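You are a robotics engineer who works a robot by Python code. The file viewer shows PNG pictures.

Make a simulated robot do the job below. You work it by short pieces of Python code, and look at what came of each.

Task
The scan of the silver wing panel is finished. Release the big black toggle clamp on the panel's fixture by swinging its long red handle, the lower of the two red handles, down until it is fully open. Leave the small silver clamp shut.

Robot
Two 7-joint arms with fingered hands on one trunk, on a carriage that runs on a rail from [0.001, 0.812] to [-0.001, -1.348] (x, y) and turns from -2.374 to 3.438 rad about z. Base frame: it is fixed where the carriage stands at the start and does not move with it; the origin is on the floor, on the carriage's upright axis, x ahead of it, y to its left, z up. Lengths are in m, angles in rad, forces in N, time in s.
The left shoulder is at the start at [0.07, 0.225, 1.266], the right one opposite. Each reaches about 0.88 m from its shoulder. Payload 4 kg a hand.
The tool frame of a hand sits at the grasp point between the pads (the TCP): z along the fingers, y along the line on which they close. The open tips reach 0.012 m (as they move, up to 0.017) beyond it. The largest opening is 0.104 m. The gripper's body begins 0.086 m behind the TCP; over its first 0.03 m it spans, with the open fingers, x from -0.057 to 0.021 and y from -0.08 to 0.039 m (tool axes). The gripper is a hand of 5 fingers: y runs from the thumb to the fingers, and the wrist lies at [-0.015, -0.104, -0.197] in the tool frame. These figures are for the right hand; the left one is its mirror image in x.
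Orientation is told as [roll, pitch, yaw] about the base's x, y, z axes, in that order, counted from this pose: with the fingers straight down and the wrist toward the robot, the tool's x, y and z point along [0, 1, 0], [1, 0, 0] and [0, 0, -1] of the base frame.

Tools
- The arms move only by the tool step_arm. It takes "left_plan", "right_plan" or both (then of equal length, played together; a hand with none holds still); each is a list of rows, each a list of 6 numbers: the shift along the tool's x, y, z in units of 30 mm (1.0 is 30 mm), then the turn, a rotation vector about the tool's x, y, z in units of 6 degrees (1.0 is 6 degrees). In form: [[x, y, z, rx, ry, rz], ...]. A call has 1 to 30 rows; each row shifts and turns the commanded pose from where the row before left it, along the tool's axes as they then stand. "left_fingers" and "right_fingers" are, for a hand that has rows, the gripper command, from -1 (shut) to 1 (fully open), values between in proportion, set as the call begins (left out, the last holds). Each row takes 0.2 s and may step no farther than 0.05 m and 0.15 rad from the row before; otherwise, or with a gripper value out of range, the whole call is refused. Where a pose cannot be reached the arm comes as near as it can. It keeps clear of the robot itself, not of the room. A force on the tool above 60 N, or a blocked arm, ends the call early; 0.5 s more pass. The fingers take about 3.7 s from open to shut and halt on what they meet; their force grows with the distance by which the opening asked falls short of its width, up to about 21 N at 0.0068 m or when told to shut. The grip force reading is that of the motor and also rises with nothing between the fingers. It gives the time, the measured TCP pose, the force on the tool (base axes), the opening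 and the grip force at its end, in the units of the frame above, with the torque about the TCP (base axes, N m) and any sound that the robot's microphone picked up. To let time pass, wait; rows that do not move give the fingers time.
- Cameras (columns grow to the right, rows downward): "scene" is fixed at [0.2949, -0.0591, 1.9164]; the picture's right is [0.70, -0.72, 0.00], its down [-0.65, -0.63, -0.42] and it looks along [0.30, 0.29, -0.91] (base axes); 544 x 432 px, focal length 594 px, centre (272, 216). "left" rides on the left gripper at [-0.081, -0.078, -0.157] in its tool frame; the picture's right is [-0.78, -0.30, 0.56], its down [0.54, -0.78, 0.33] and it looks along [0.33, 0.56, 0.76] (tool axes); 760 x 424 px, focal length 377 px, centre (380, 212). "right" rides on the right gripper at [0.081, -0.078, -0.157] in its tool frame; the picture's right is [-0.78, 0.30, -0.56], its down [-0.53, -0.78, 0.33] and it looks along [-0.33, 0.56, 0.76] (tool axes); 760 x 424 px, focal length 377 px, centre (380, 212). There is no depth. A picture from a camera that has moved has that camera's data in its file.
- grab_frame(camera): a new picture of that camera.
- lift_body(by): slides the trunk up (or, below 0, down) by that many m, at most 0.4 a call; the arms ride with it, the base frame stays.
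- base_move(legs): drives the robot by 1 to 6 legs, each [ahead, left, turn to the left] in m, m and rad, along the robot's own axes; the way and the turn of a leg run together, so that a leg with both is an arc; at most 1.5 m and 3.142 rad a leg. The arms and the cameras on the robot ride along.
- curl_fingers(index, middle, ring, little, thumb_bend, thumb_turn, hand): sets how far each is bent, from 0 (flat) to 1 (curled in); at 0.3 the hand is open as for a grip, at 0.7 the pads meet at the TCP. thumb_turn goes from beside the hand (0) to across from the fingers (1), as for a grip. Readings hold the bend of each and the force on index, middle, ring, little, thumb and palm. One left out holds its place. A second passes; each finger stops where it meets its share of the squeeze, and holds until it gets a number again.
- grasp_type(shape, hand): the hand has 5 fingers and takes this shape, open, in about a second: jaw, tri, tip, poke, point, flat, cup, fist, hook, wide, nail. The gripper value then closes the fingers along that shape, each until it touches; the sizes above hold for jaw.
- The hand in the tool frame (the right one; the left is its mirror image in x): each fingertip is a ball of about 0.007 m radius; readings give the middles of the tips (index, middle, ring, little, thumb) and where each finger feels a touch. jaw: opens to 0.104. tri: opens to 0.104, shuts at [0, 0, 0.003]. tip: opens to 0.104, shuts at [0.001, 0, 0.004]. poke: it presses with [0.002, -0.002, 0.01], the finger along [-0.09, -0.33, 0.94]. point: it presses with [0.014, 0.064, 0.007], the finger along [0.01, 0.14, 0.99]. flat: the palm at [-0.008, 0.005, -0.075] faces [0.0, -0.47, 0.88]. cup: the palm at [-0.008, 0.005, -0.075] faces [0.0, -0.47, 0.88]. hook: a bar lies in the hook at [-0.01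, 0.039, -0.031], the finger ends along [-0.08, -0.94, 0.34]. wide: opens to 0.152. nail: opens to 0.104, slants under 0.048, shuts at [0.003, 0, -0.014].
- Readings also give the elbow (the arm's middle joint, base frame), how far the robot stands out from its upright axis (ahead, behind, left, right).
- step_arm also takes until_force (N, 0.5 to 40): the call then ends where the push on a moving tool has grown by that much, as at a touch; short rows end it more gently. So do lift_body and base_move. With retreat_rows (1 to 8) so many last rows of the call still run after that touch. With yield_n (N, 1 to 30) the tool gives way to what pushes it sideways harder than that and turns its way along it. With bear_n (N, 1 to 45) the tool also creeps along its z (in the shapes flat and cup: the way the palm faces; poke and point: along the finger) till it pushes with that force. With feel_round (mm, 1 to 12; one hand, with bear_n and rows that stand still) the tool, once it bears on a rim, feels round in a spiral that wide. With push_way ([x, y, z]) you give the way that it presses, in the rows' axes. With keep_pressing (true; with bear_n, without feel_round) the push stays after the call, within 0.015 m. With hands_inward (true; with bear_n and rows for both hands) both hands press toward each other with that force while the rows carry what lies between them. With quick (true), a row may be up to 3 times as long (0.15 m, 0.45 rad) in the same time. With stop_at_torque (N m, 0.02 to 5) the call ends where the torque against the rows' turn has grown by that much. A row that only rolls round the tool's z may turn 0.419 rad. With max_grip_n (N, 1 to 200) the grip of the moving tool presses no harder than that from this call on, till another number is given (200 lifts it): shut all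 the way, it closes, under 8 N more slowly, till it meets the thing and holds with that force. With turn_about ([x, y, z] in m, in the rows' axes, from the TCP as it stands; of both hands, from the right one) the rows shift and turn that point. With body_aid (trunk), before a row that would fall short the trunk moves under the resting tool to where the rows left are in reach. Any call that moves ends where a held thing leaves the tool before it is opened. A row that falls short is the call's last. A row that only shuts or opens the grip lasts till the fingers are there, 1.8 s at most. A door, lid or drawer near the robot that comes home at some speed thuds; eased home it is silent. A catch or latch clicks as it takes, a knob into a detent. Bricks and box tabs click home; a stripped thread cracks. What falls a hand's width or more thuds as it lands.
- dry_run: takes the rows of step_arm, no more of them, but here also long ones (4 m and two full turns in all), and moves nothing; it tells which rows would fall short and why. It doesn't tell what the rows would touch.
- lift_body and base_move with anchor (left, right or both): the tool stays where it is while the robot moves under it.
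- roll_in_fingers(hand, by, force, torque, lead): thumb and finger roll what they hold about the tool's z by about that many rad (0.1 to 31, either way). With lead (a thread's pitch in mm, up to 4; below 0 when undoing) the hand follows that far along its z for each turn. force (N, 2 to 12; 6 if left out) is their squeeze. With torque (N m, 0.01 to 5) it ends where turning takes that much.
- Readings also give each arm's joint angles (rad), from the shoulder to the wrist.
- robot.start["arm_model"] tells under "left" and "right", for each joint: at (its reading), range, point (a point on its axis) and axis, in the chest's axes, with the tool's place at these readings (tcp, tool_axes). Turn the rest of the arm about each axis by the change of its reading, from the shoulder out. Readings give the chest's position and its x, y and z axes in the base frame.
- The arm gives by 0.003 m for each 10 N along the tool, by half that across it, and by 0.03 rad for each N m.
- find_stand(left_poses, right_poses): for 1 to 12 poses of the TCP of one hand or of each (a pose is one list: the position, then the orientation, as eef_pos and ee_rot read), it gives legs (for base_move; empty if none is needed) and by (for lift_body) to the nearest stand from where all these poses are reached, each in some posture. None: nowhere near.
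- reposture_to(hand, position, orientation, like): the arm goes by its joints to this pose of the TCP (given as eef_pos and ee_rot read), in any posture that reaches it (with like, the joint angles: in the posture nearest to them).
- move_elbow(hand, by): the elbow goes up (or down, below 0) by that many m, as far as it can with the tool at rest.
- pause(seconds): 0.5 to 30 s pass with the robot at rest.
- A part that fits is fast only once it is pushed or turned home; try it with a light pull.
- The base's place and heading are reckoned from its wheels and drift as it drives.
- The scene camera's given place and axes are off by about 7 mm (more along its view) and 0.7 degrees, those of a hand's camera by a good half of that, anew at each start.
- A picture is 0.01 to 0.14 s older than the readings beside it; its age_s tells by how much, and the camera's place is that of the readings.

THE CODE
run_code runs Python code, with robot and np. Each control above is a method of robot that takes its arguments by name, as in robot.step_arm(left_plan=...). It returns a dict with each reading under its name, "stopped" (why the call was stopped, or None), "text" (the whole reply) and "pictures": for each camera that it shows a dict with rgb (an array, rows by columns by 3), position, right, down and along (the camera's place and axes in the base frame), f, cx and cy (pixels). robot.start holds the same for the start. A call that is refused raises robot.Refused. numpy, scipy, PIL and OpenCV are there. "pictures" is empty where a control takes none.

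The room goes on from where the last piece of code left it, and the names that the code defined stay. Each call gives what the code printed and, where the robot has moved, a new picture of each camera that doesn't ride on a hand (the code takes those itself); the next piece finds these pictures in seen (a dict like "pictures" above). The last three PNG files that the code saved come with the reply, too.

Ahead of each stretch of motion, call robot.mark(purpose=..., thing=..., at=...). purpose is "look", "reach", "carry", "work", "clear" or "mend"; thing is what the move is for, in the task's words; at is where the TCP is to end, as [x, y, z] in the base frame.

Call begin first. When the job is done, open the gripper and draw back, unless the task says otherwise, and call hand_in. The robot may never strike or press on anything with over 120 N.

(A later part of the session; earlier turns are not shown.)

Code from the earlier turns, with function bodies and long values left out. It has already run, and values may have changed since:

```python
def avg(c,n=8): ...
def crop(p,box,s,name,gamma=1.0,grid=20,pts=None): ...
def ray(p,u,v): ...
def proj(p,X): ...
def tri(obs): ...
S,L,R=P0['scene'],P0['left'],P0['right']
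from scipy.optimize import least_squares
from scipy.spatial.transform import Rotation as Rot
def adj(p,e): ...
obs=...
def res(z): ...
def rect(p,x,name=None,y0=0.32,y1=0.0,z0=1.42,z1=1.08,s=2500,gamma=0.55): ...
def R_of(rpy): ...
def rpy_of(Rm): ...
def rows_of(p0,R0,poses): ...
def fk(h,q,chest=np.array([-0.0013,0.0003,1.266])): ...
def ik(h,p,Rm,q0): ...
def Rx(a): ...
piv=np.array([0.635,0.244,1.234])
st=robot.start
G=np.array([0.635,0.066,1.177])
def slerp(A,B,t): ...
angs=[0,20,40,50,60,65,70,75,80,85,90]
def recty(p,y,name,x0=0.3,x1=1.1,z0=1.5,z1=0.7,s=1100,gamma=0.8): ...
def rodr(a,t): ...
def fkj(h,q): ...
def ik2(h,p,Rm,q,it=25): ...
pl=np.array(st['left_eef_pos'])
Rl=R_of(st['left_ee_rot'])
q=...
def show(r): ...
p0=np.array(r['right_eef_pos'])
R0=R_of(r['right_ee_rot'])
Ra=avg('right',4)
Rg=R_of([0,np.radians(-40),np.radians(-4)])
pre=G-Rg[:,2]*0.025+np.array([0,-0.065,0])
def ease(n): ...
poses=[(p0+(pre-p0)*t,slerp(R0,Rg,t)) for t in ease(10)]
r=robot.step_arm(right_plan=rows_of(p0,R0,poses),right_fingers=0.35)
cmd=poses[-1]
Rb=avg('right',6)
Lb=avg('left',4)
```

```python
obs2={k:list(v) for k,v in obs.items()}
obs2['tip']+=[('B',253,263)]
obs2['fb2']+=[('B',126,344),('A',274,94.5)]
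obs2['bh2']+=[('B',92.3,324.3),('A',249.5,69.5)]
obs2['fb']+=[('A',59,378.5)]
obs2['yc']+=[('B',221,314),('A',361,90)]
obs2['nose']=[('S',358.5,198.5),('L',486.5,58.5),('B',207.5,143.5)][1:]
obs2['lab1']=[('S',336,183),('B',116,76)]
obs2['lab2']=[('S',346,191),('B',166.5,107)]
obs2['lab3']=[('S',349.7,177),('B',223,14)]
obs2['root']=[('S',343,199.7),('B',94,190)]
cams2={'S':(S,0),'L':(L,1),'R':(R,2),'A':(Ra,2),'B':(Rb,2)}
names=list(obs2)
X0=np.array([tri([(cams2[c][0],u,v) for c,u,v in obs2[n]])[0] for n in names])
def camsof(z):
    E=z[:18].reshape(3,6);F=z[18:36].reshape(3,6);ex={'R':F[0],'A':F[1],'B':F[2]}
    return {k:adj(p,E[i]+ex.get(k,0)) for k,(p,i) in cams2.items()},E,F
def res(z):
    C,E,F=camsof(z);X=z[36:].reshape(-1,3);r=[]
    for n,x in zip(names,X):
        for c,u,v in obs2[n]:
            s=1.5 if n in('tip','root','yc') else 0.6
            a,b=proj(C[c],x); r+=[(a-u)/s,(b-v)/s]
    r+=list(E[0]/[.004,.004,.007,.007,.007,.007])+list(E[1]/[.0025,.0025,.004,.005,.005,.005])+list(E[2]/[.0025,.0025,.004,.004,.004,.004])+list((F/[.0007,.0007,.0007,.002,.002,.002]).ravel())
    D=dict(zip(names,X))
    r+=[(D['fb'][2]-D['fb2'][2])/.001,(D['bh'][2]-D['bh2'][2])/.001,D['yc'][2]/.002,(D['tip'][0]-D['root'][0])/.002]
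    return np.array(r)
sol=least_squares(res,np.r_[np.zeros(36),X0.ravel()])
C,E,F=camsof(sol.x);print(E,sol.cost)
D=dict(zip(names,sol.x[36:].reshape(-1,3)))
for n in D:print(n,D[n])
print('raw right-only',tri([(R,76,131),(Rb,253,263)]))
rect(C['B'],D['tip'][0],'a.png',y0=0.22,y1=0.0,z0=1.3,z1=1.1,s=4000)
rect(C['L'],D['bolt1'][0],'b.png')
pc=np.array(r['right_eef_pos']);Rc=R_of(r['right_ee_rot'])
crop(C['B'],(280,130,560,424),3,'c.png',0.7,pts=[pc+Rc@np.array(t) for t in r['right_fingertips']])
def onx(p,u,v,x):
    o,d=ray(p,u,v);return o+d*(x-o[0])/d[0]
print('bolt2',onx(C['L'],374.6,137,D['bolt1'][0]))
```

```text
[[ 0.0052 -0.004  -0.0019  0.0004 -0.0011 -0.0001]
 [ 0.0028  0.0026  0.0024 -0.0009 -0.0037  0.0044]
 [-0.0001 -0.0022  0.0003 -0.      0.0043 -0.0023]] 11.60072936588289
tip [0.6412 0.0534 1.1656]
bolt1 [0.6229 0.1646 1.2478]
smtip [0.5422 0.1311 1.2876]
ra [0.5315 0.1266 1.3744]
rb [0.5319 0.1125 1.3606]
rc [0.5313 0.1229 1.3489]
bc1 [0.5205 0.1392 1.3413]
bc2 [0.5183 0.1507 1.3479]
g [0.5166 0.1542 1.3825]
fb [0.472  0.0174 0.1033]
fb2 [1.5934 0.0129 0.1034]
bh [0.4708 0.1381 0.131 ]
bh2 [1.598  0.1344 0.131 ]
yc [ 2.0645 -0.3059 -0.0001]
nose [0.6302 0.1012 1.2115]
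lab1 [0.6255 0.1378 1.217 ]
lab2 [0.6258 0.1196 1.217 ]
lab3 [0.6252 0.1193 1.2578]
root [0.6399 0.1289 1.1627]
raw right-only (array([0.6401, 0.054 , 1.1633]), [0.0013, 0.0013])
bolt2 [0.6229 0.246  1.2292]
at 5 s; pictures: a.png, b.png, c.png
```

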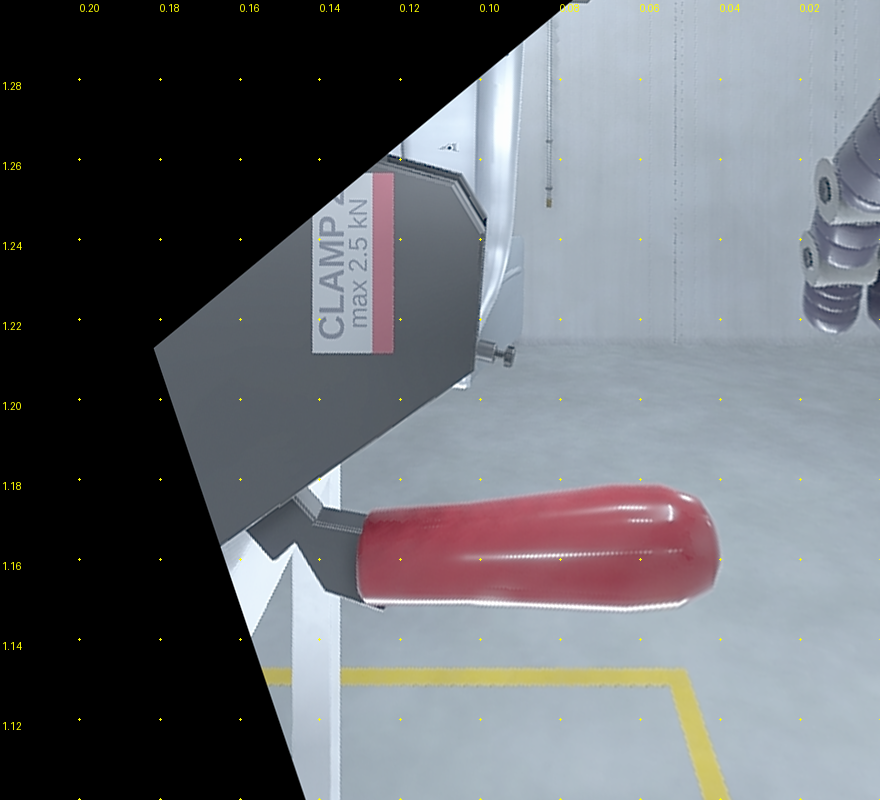

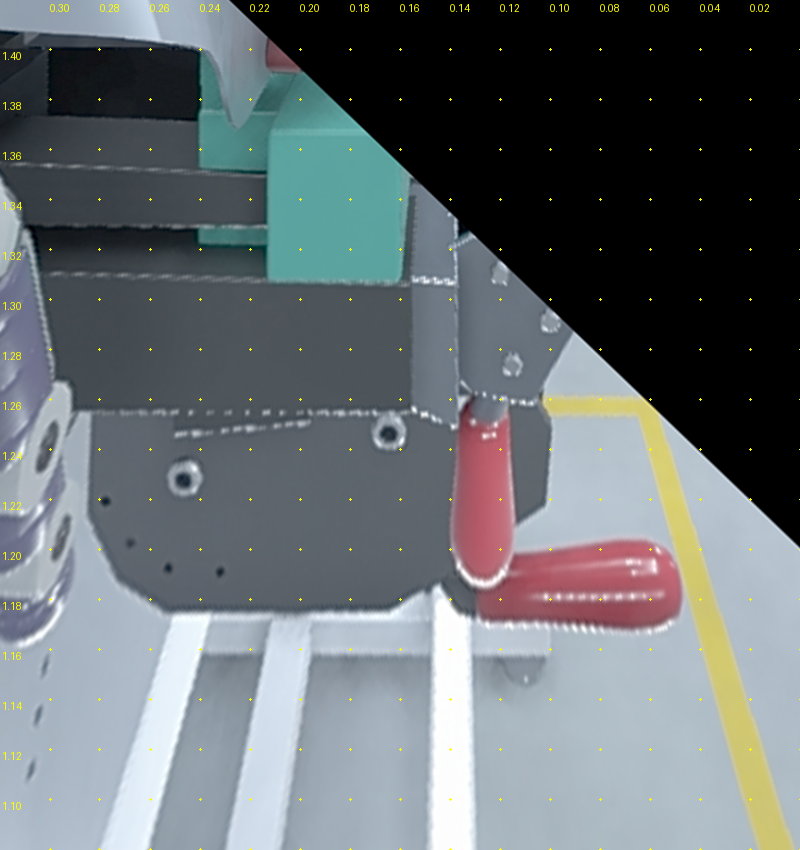

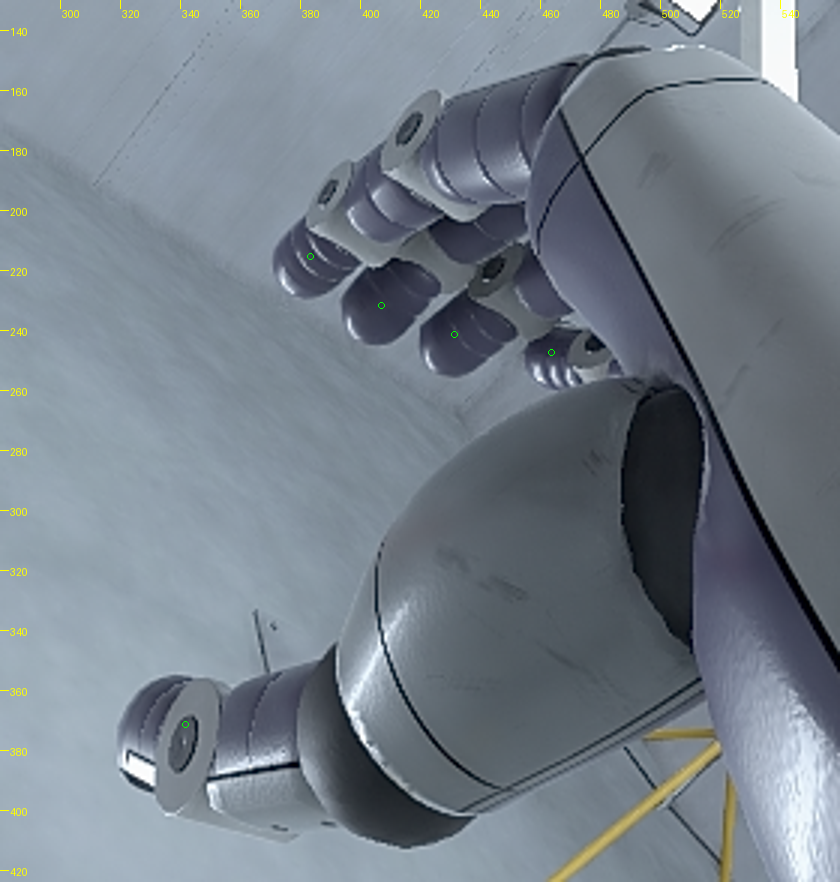

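```python
H=np.array([0.641,0.068,1.163]);G=H+0.004*Rg[:,2];piv=np.array([0.641,0.246,1.227])
a=cmd[0];mid=np.array([G[0],a[1]+0.012,G[2]])
poses=[((1-t)**2*a+2*t*(1-t)*mid+t*t*G,Rg) for t in ease(7)]
robot.mark(purpose="reach",thing="long red handle of the big black toggle clamp",at=[float(v) for v in G])
r=robot.step_arm(right_plan=rows_of(cmd[0],cmd[1],poses),right_fingers=0.1);show(r);cmd=poses[-1]
Rc_=adj(avg('right',4),E[2])
crop(Rc_,(0,0,760,424),2,'b.png',0.6,grid=50,pts=[D['tip'],H,D['root'],D['bolt1'],D['lab1'],D['lab2'],[0.625,0.246,1.227]])
rect(Rc_,0.6255,'a.png',y0=0.32,y1=0.02,z0=1.32,z1=1.1,s=3500)
```

```text
stopped None
time 6.9
right_eef_pos [0.6425, 0.0682, 1.1588]
right_ee_rot [0.008, -0.7, -0.077]
right_contact_force [0.2, -0.3, -0.1]
right_wrist_torque [0.01, 0.0, 0.0]
right_opening 0.0578
right_grasp_force 0.1
right_finger forces [0.0, 0.0, 0.0, 0.0, 0.0, 0.0]
right_fingertips [[0.0062, 0.036, 0.0042], [-0.0106, 0.0361, 0.0039], [-0.0263, 0.0364, 0.0003], [-0.0421, 0.0375, -0.0131], [0.0005, -0.0358, 0.0034]]
right_joint angles [1.943, 0.131, -1.618, 1.616, -2.546, 1.545, -1.559]
right_elbow [0.3855, -0.2486, 1.2391]
left_eef_pos [0.393, 0.2223, 1.3718]
left_contact_force [-0.1, -0.1, 0.1]
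chest position [-0.0007, 0.0, 1.1172]
at 7 s; pictures: scene, b.png, a.png
```

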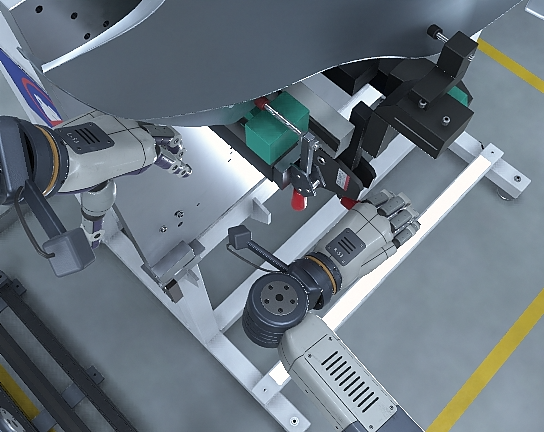

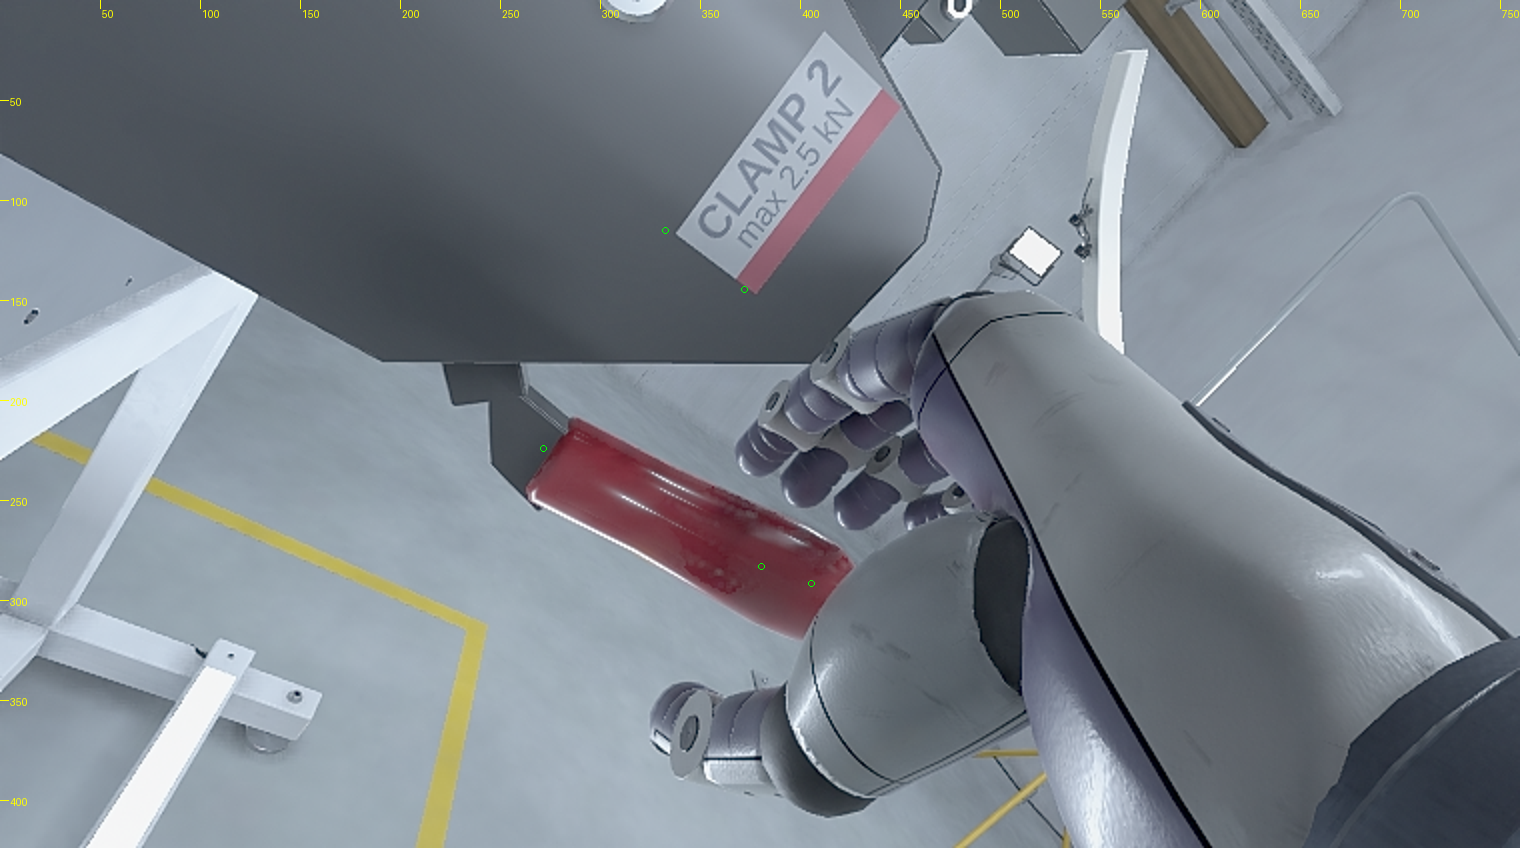

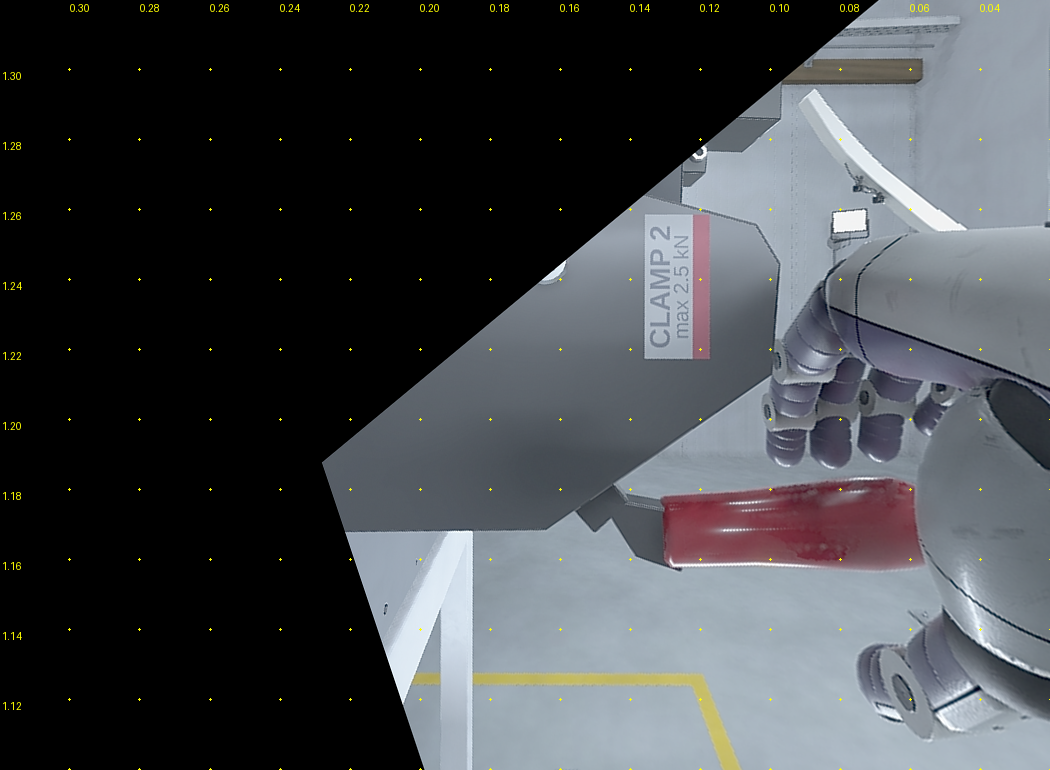

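```python
Rb_=adj(Rb,E[2])
for n,o in {'lab1':((116,76),(338.5,117)),'lab2':((166.5,107),(378,147)),'lab3':((223,14),(449.5,52.5)),'lever1':((33,165),(227,202.5)),'lever2':((60.5,194),(245.5,231.5)),'lever3':((53,164),(244.5,201))}.items():
    print(n,tri([(Rb_,*o[0]),(Rc_,*o[1])]),tri([(C['B'],*o[0]),(Rc_,*o[1])]))
print(proj(Rc_,D['fb2']),(148,348),proj(Rc_,D['bh2']),(115.5,328.3))
print(proj(Rb_,D['fb2']),(126,344),proj(Rb_,D['bh2']),(92.3,324.3))
```

```text
lab1 (array([0.6213, 0.1365, 1.218 ]), [0.0002, 0.0002]) (array([0.6212, 0.1366, 1.2183]), [0.0001, 0.0001])
lab2 (array([0.6215, 0.1187, 1.218 ]), [0.0001, 0.0001]) (array([0.6215, 0.1188, 1.2182]), [0.0002, 0.0002])
lab3 (array([0.6224, 0.1188, 1.2578]), [0.0004, 0.0004]) (array([0.6223, 0.1189, 1.258 ]), [0.0001, 0.0001])
lever1 (array([0.6337, 0.1494, 1.1641]), [0.0002, 0.0002]) (array([0.6335, 0.1496, 1.1645]), [0.0001, 0.0001])
lever2 (array([0.6345, 0.1371, 1.1567]), [0.0, 0.0]) (array([0.6344, 0.1373, 1.1571]), [0.0003, 0.0003])
lever3 (array([0.6348, 0.1443, 1.1679]), [0.0002, 0.0002]) (array([0.6346, 0.1444, 1.1682]), [0.0001, 0.0001])
(np.float64(148.53098068164712), np.float64(347.0789089452919)) (148, 348) (np.float64(115.72517662449536), np.float64(327.0855800575414)) (115.5, 328.3)
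(np.float64(126.35013396506565), np.float64(343.54088513698355)) (126, 344) (np.float64(92.71827962268031), np.float64(323.38575156919717)) (92.3, 324.3)
at 7 s; pictures: none, as the robot has not moved
```

```python
r=robot.step_arm(right_plan=[[0,0,0,0,0,0]],right_fingers=-1);show(r);print(r['text'])
Rd=adj(avg('right',4),E[2])
crop(Rd,(0,0,760,424),2,'b.png',0.6,grid=50)
```

```text
stopped None
time 9.2
right_eef_pos [0.6466, 0.0669, 1.1553]
right_ee_rot [0.006, -0.696, -0.075]
right_contact_force [2.4, -0.6, -2.0]
right_wrist_torque [0.0, -0.02, -0.01]
right_opening 0.0098
right_grasp_force 20.7
right_finger forces [12.4, 2.7, 1.8, 0.1, 17.9, 0.1]
right_fingertips [[0.0077, 0.0099, 0.0038], [-0.0102, 0.0086, 0.0033], [-0.0268, 0.0094, 0.0002], [-0.0423, 0.0085, -0.012], [0.0002, -0.0109, 0.0019]]
right_joint angles [1.939, 0.133, -1.621, 1.618, -2.55, 1.541, -1.557]
right_elbow [0.3864, -0.2503, 1.238]
left_eef_pos [0.3953, 0.221, 1.3721]
left_contact_force [0.7, 0.4, 0.3]
chest position [0.0025, -0.0004, 1.1166]
time: 9.2
left_eef_pos: [0.3953, 0.221, 1.3721]
left_ee_rot: [0.0, 0.003, 0.003]
left_contact_force: [0.7, 0.4, 0.3]
left_mean force: [-0.07, -0.04, 0.11]
left_wrist_torque: [0.02, 0.01, 0.0]
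left_opening: 0.1038
left_grasp_force: 0.0
left_shape: jaw
left_bend: [0.3, 0.3, 0.3, 0.3, 0.3, 0.97]
left_finger forces: [0.0, 0.1, 0.0, 0.0, 0.1, 0.1]
left_fingertips: [[-0.0055, 0.0583, 0.0023], [0.0107, 0.0596, 0.0048], [0.0283, 0.0607, 0.0004], [0.0428, 0.0571, -0.0183], [-0.0004, -0.0604, 0.0024]]
left_joint angles: [-0.044, 2.48, 0.946, 1.534, 2.224, -1.604, 0.665]
left_elbow: [0.093, 0.4226, 1.3977]
right_eef_pos: [0.6466, 0.0669, 1.1553]
right_ee_rot: [0.006, -0.696, -0.075]
right_contact_force: [2.4, -0.6, -2.0]
right_mean force: [0.93, -0.09, -0.14]
right_wrist_torque: [0.0, -0.02, -0.01]
right_opening: 0.0098
right_grasp_force: 20.7
right_shape: jaw
right_bend: [0.68, 0.69, 0.68, 0.7, 0.65, 1.0]
right_finger forces: [12.4, 2.7, 1.8, 0.1, 17.9, 0.1]
right_fingertips: [[0.0077, 0.0099, 0.0038], [-0.0102, 0.0086, 0.0033], [-0.0268, 0.0094, 0.0002], [-0.0423, 0.0085, -0.012], [0.0002, -0.0109, 0.0019]]
right_touch: [[0.0071, 0.0113, -0.0054], [-0.0097, 0.0071, -0.0023], [-0.0267, 0.0088, -0.0062], -, [0.0001, -0.0108, -0.009]]
right_joint angles: [1.939, 0.133, -1.621, 1.618, -2.55, 1.541, -1.557]
right_elbow: [0.3864, -0.2503, 1.238]
right joints allow a turn about the tool's z of: [1.396, -1.222]
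trunk travel left (down, up): [-0.611, 0.329]
robot x, y, heading: [-0.001, -0.0014, 0.001]
stands out: [0.67, 0.228, 1.032, 1.568]
chest position: [0.0025, -0.0004, 1.1166]
chest axes: [[1.0, -0.0001, -0.0016], [0.0001, 1.0, 0.0001], [0.0016, -0.0001, 1.0]]
at 9 s; pictures: scene, b.png
```

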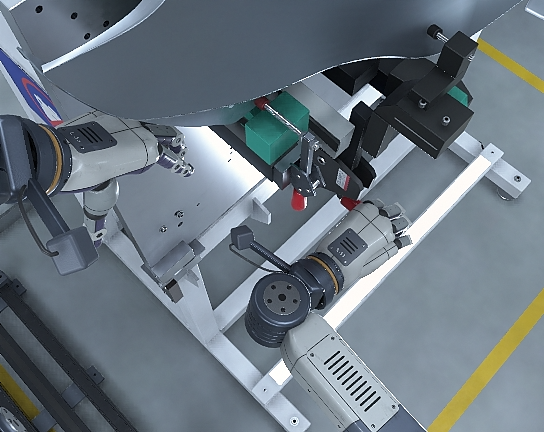

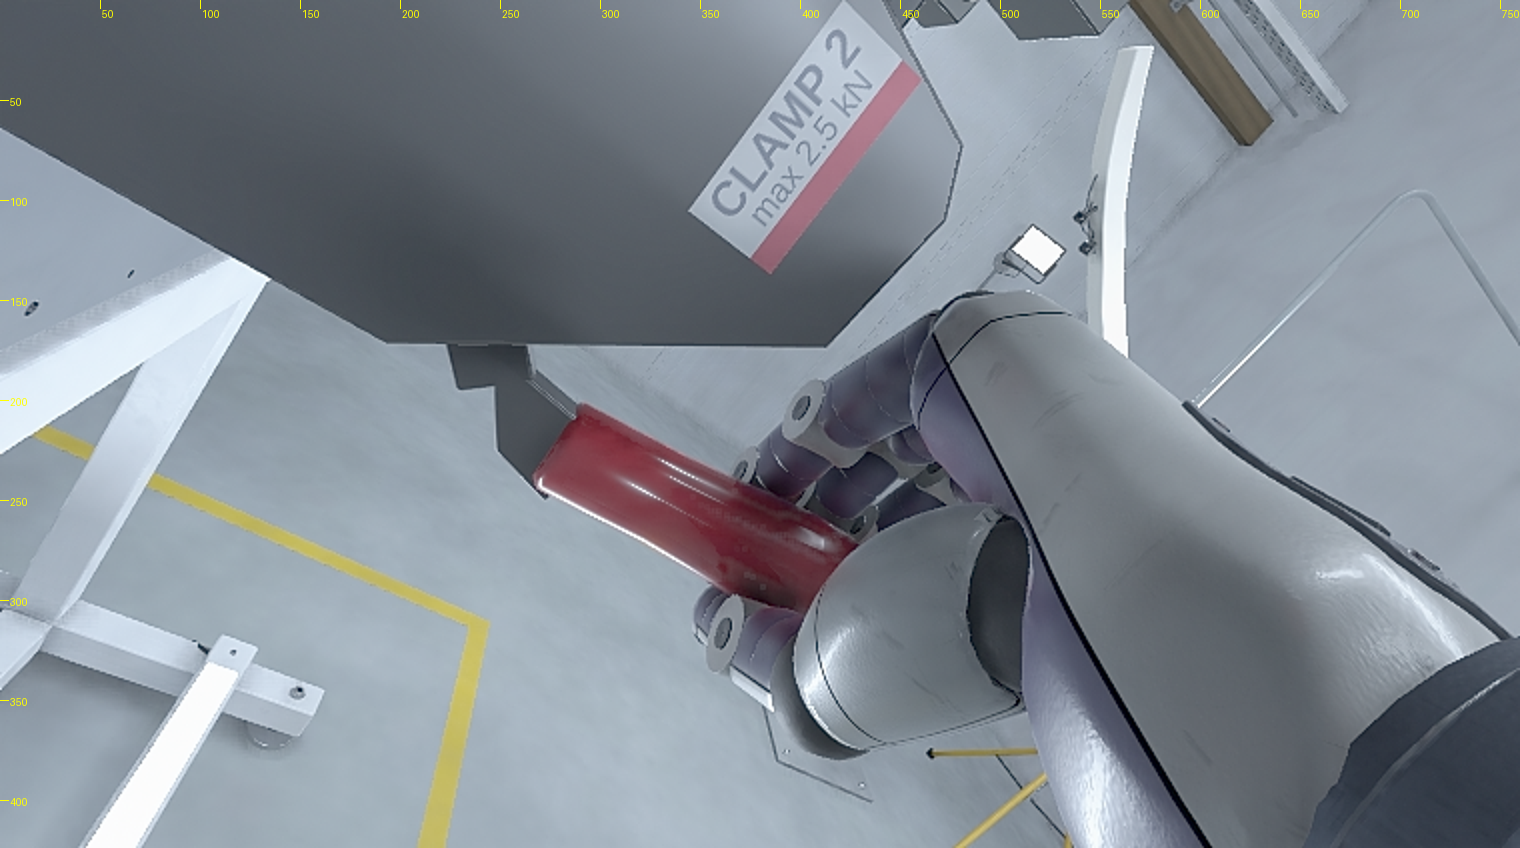

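```python
def cur(r): return np.array(r['right_eef_pos']),R_of(r['right_ee_rot'])
def arc(p,Rm,piv,degs): return [(piv+Rx(np.radians(a))@(p-piv),Rx(np.radians(a))@Rm) for a in degs]
pg,Rgm=cur(r);piv=np.array([0.638,0.245,1.229])
poses=arc(pg,Rgm,piv,np.arange(2,15,2))
robot.mark(purpose="work",thing="long red handle of the big black toggle clamp",at=[float(v) for v in poses[-1][0]])
r=robot.step_arm(right_plan=rows_of(pg,Rgm,poses),yield_n=8,until_force=38);print(r['text'])
Re=adj(avg('right',4),E[2]);Le=adj(avg('left',4),E[1])
crop(Re,(0,0,760,424),2,'b.png',0.6,grid=50)
crop(Le,(300,0,760,300),3,'c.png',0.6,grid=50)
```

```text
time: 11.7
left_eef_pos: [0.3953, 0.2227, 1.3711]
left_ee_rot: [0.0, 0.003, 0.003]
left_contact_force: [0.2, -0.8, -1.0]
left_wrist_torque: [0.03, 0.01, 0.03]
left_opening: 0.1038
left_grasp_force: 0.1
left_shape: jaw
left_bend: [0.3, 0.3, 0.3, 0.3, 0.3, 0.97]
left_finger forces: [0.0, 0.1, 0.0, 0.1, 0.0, 0.0]
left_fingertips: [[-0.0055, 0.0583, 0.0023], [0.0107, 0.0596, 0.0048], [0.0283, 0.0607, 0.0004], [0.0428, 0.0571, -0.0183], [-0.0004, -0.0604, 0.0024]]
left_joint angles: [-0.045, 2.48, 0.946, 1.532, 2.224, -1.606, 0.665]
left_elbow: [0.093, 0.4226, 1.3977]
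right_eef_pos: [0.6572, 0.084, 1.1308]
right_ee_rot: [0.319, -0.724, -0.332]
right_contact_force: [3.8, 1.1, -0.2]
right_wrist_torque: [-0.06, 0.01, -0.03]
right_opening: 0.0041
right_grasp_force: 21.0
right_shape: jaw
right_bend: [0.69, 0.71, 0.71, 0.71, 0.73, 1.0]
right_finger forces: [5.7, 0.1, 0.0, 0.1, 8.3, 0.0]
right_fingertips: [[0.0063, 0.0073, 0.0049], [-0.0112, 0.0037, 0.0011], [-0.0263, 0.0048, -0.0005], [-0.0433, 0.0054, -0.012], [-0.0006, 0.0016, -0.0018]]
right_touch: [[0.0072, 0.0154, -0.0289], -, -, -, [0.0026, -0.0053, -0.0255]]
right_joint angles: [1.847, 0.105, -1.635, 1.607, -2.7, 1.559, -1.288]
right_elbow: [0.3998, -0.2404, 1.206]
right joints allow a turn about the tool's z of: [1.92, -1.396]
trunk travel left (down, up): [-0.612, 0.328]
robot x, y, heading: [-0.001, -0.0013, 0.001]
stands out: [0.677, 0.228, 1.032, 1.568]
chest position: [0.0022, -0.0, 1.1164]
chest axes: [[1.0, 0.0004, -0.0013], [-0.0004, 1.0, -0.0001], [0.0013, 0.0001, 1.0]]
stopped in row 7 (right hand): the held thing left the tool; the commanded pose is now the measured one
at 12 s; pictures: scene, b.png, c.png
```

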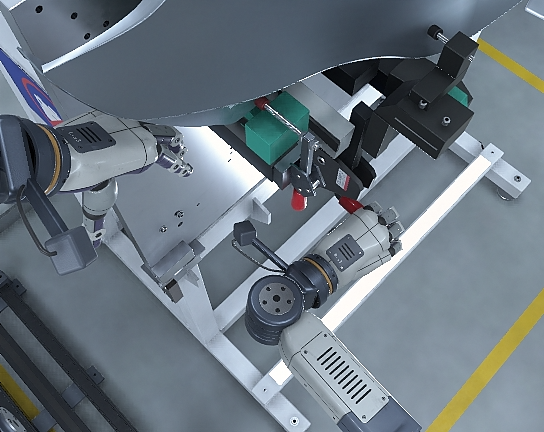

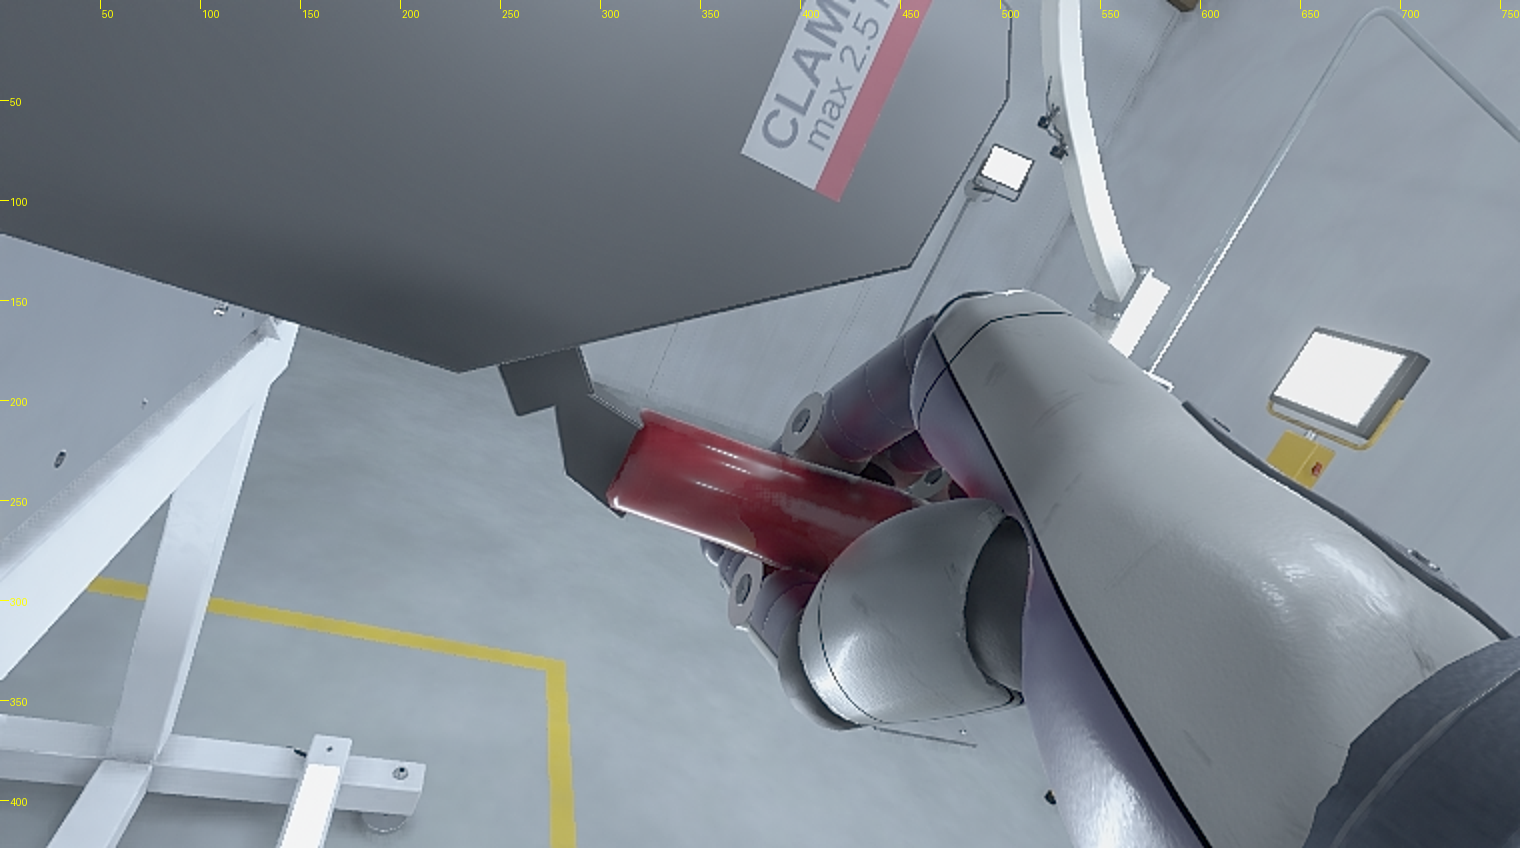

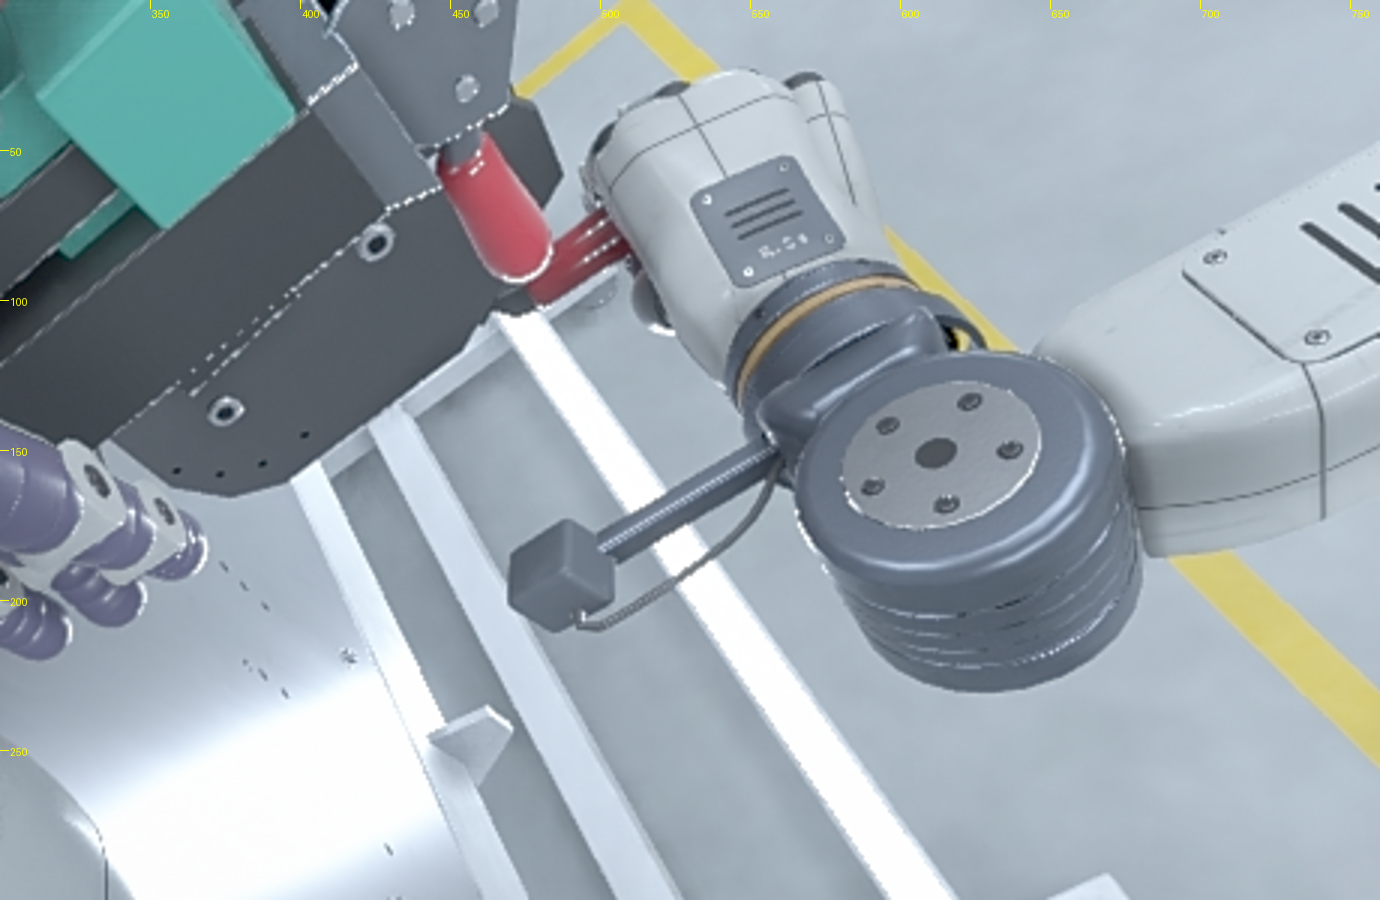

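```python
rect(Rd,0.6345,'a.png',y0=0.19,y1=0.05,z0=1.23,z1=1.11,s=7000)
rect(Re,0.6345,'b.png',y0=0.19,y1=0.05,z0=1.23,z1=1.11,s=7000)
for n,a,b,x in [('lab1',(344.3,105.3),(370.3,76.3),0.6215),('lab2',(384.7,137),(419.5,101),0.6215),('nose',(414,173.3),(455,133.5),0.6215),('corner',(193.5,171.5),(229.5,186),0.6215),
              ('lever1',(229,195),(258.5,207.7),0.6345),('lever2',(248.5,225),(283,236.5),0.6345),('lever3',(247.3,193.3),(277.3,203),0.6345),('lever4',(273,249),(311.5,259),0.6345)]:
    A=onx(Rd,*a,x);B=onx(Re,*b,x);print(n,A,B,B-A)
p,Rm=cur(r);print(np.degrees(Rot.from_matrix(Rm@Rgm.T).as_rotvec()))
```

```text
lab1 [0.6215 0.1367 1.2177] [0.6215 0.1377 1.2182] [0.     0.001  0.0005]
lab2 [0.6215 0.1188 1.2175] [0.6215 0.1196 1.2182] [0.     0.0008 0.0006]
nose [0.6215 0.1011 1.2135] [0.6215 0.1026 1.2138] [0.     0.0015 0.0003]
corner [0.6215 0.164  1.17  ] [0.6215 0.1651 1.1708] [0.     0.0011 0.0008]
lever1 [0.6345 0.1496 1.1631] [0.6345 0.1534 1.1617] [ 0.      0.0037 -0.0013]
lever2 [0.6345 0.1371 1.1559] [0.6345 0.1414 1.1535] [ 0.      0.0044 -0.0023]
lever3 [0.6345 0.1445 1.1675] [0.6345 0.1478 1.1656] [ 0.      0.0034 -0.0019]
lever4 [0.6345 0.1232 1.1516] [0.6345 0.1278 1.1476] [ 0.      0.0046 -0.004 ]
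[12.9772 -4.3    -2.9649]
at 12 s; pictures: a.png, b.png
```

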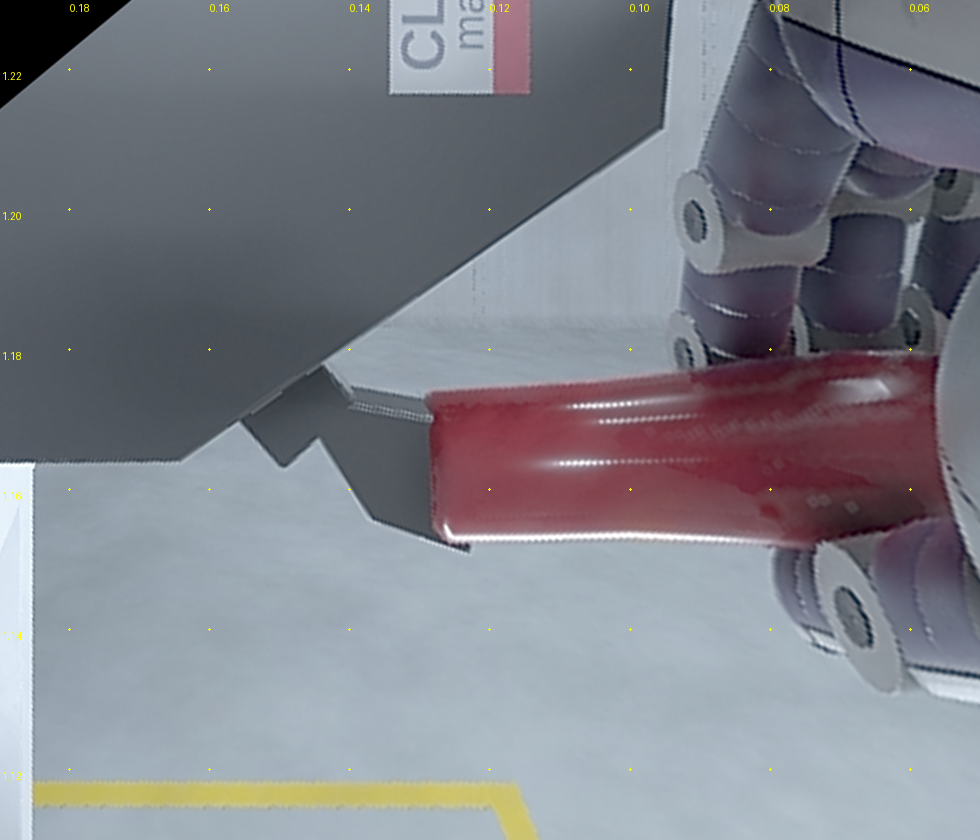

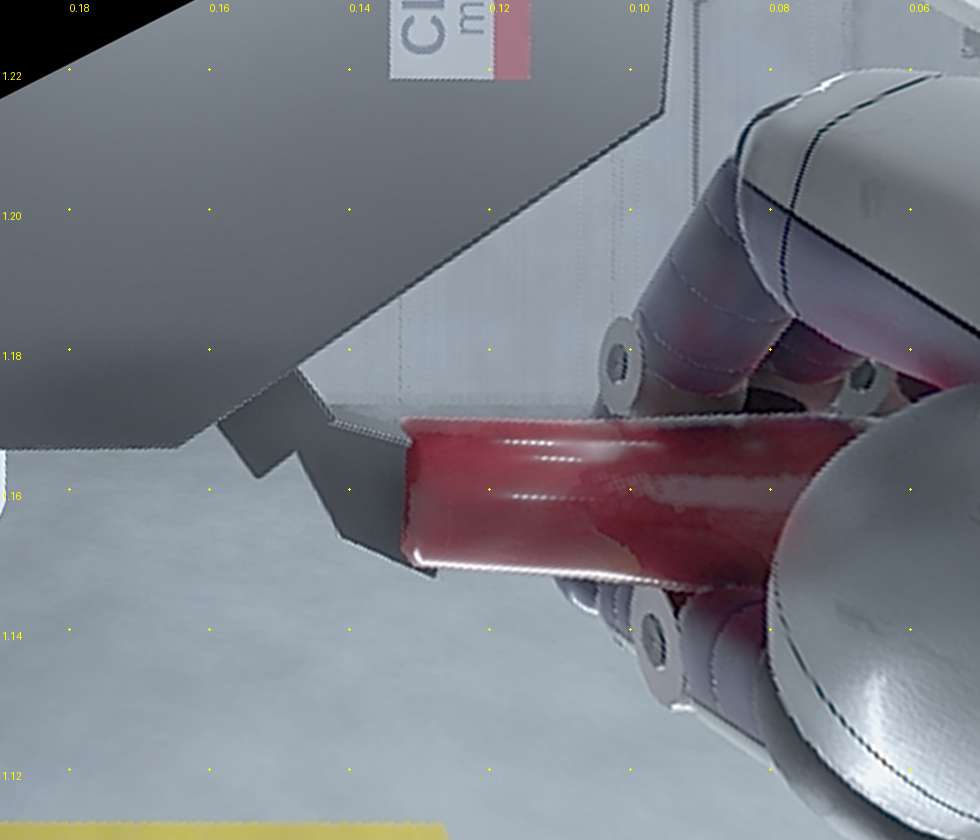

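```python
piv=np.array([0.638,0.177,1.197]);ct=np.array([0.0,0.005,-0.03])
def swing(p,Rm,piv,deg,n,Rend=None,ct=ct):
    c=p+Rm@ct;out=[]
    Rb0=Rm if Rend is None else Rx(-np.radians(deg))@Rend
    for t in np.arange(1,n+1)/n:
        A=Rx(np.radians(deg*t));Q=A@slerp(Rm,Rb0,t);out.append((piv+A@(c-piv)-Q@ct,Q))
    return out
p,Rm=cur(r);print('contact',p+Rm@ct)
print(robot.dry_run(right_plan=rows_of(p,Rm,swing(p,Rm,piv,130,26,Rx(np.radians(130))@Rg)))['text'])
poses=swing(p,Rm,piv,28,10,Rx(np.radians(30))@Rg)
robot.mark(purpose="work",thing="long red handle of the big black toggle clamp",at=[float(v) for v in poses[-1][0]])
r=robot.step_arm(right_plan=rows_of(p,Rm,poses),until_force=38)
def showr(r): print('\n'.join(l for l in r['text'].split('\n') if not l.startswith(('left_','chest','stands','robot','trunk'))))
showr(r)
Rf=adj(avg('right',4),E[2]);Lf=adj(avg('left',4),E[1])
crop(Rf,(0,0,760,424),2,'b.png',0.6,grid=50)
crop(Lf,(300,0,760,300),3,'c.png',0.6,grid=50)
```

```text
contact [0.6398 0.08   1.1555]
right hand would fall short: row 24, 25, 26 (row 24: the arm would meet the robot's body; short by 0.006 m and 0.035 rad; another posture of the arm reaches the last pose; with body_aid the robot looks for a place from which the rows are in reach)
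right fingertips at the last pose, as now bent (base frame): [[0.661, 0.287, 1.173], [0.656, 0.297, 1.16], [0.655, 0.306, 1.146], [0.647, 0.309, 1.129], [0.653, 0.289, 1.168]]
time: 14.4
right_eef_pos: [0.6583, 0.1178, 1.0968]
right_ee_rot: [0.64, -0.557, -0.466]
right_contact_force: [7.8, -4.7, 1.5]
right_wrist_torque: [0.26, 0.26, 0.01]
right_opening: 0.0004
right_grasp_force: 20.9
right_shape: jaw
right_bend: [0.69, 0.72, 0.72, 0.72, 0.75, 1.0]
right_finger forces: [21.6, 0.0, 0.1, 0.0, 13.9, 0.0]
right_fingertips: [[0.0089, 0.0062, 0.0056], [-0.0105, 0.003, 0.0019], [-0.0272, 0.0031, -0.0024], [-0.0431, 0.0018, -0.0115], [0.0005, 0.0056, -0.0035]]
right_touch: [[0.0102, 0.0166, -0.0332], -, -, -, [0.0009, -0.0058, -0.0297]]
right_joint angles: [1.803, 0.098, -1.677, 1.604, -2.697, 1.421, -0.965]
right_elbow: [0.4011, -0.2395, 1.1922]
right joints allow a turn about the tool's z of: [4.712, -0.524]
at 14 s; pictures: scene, b.png, c.png
```

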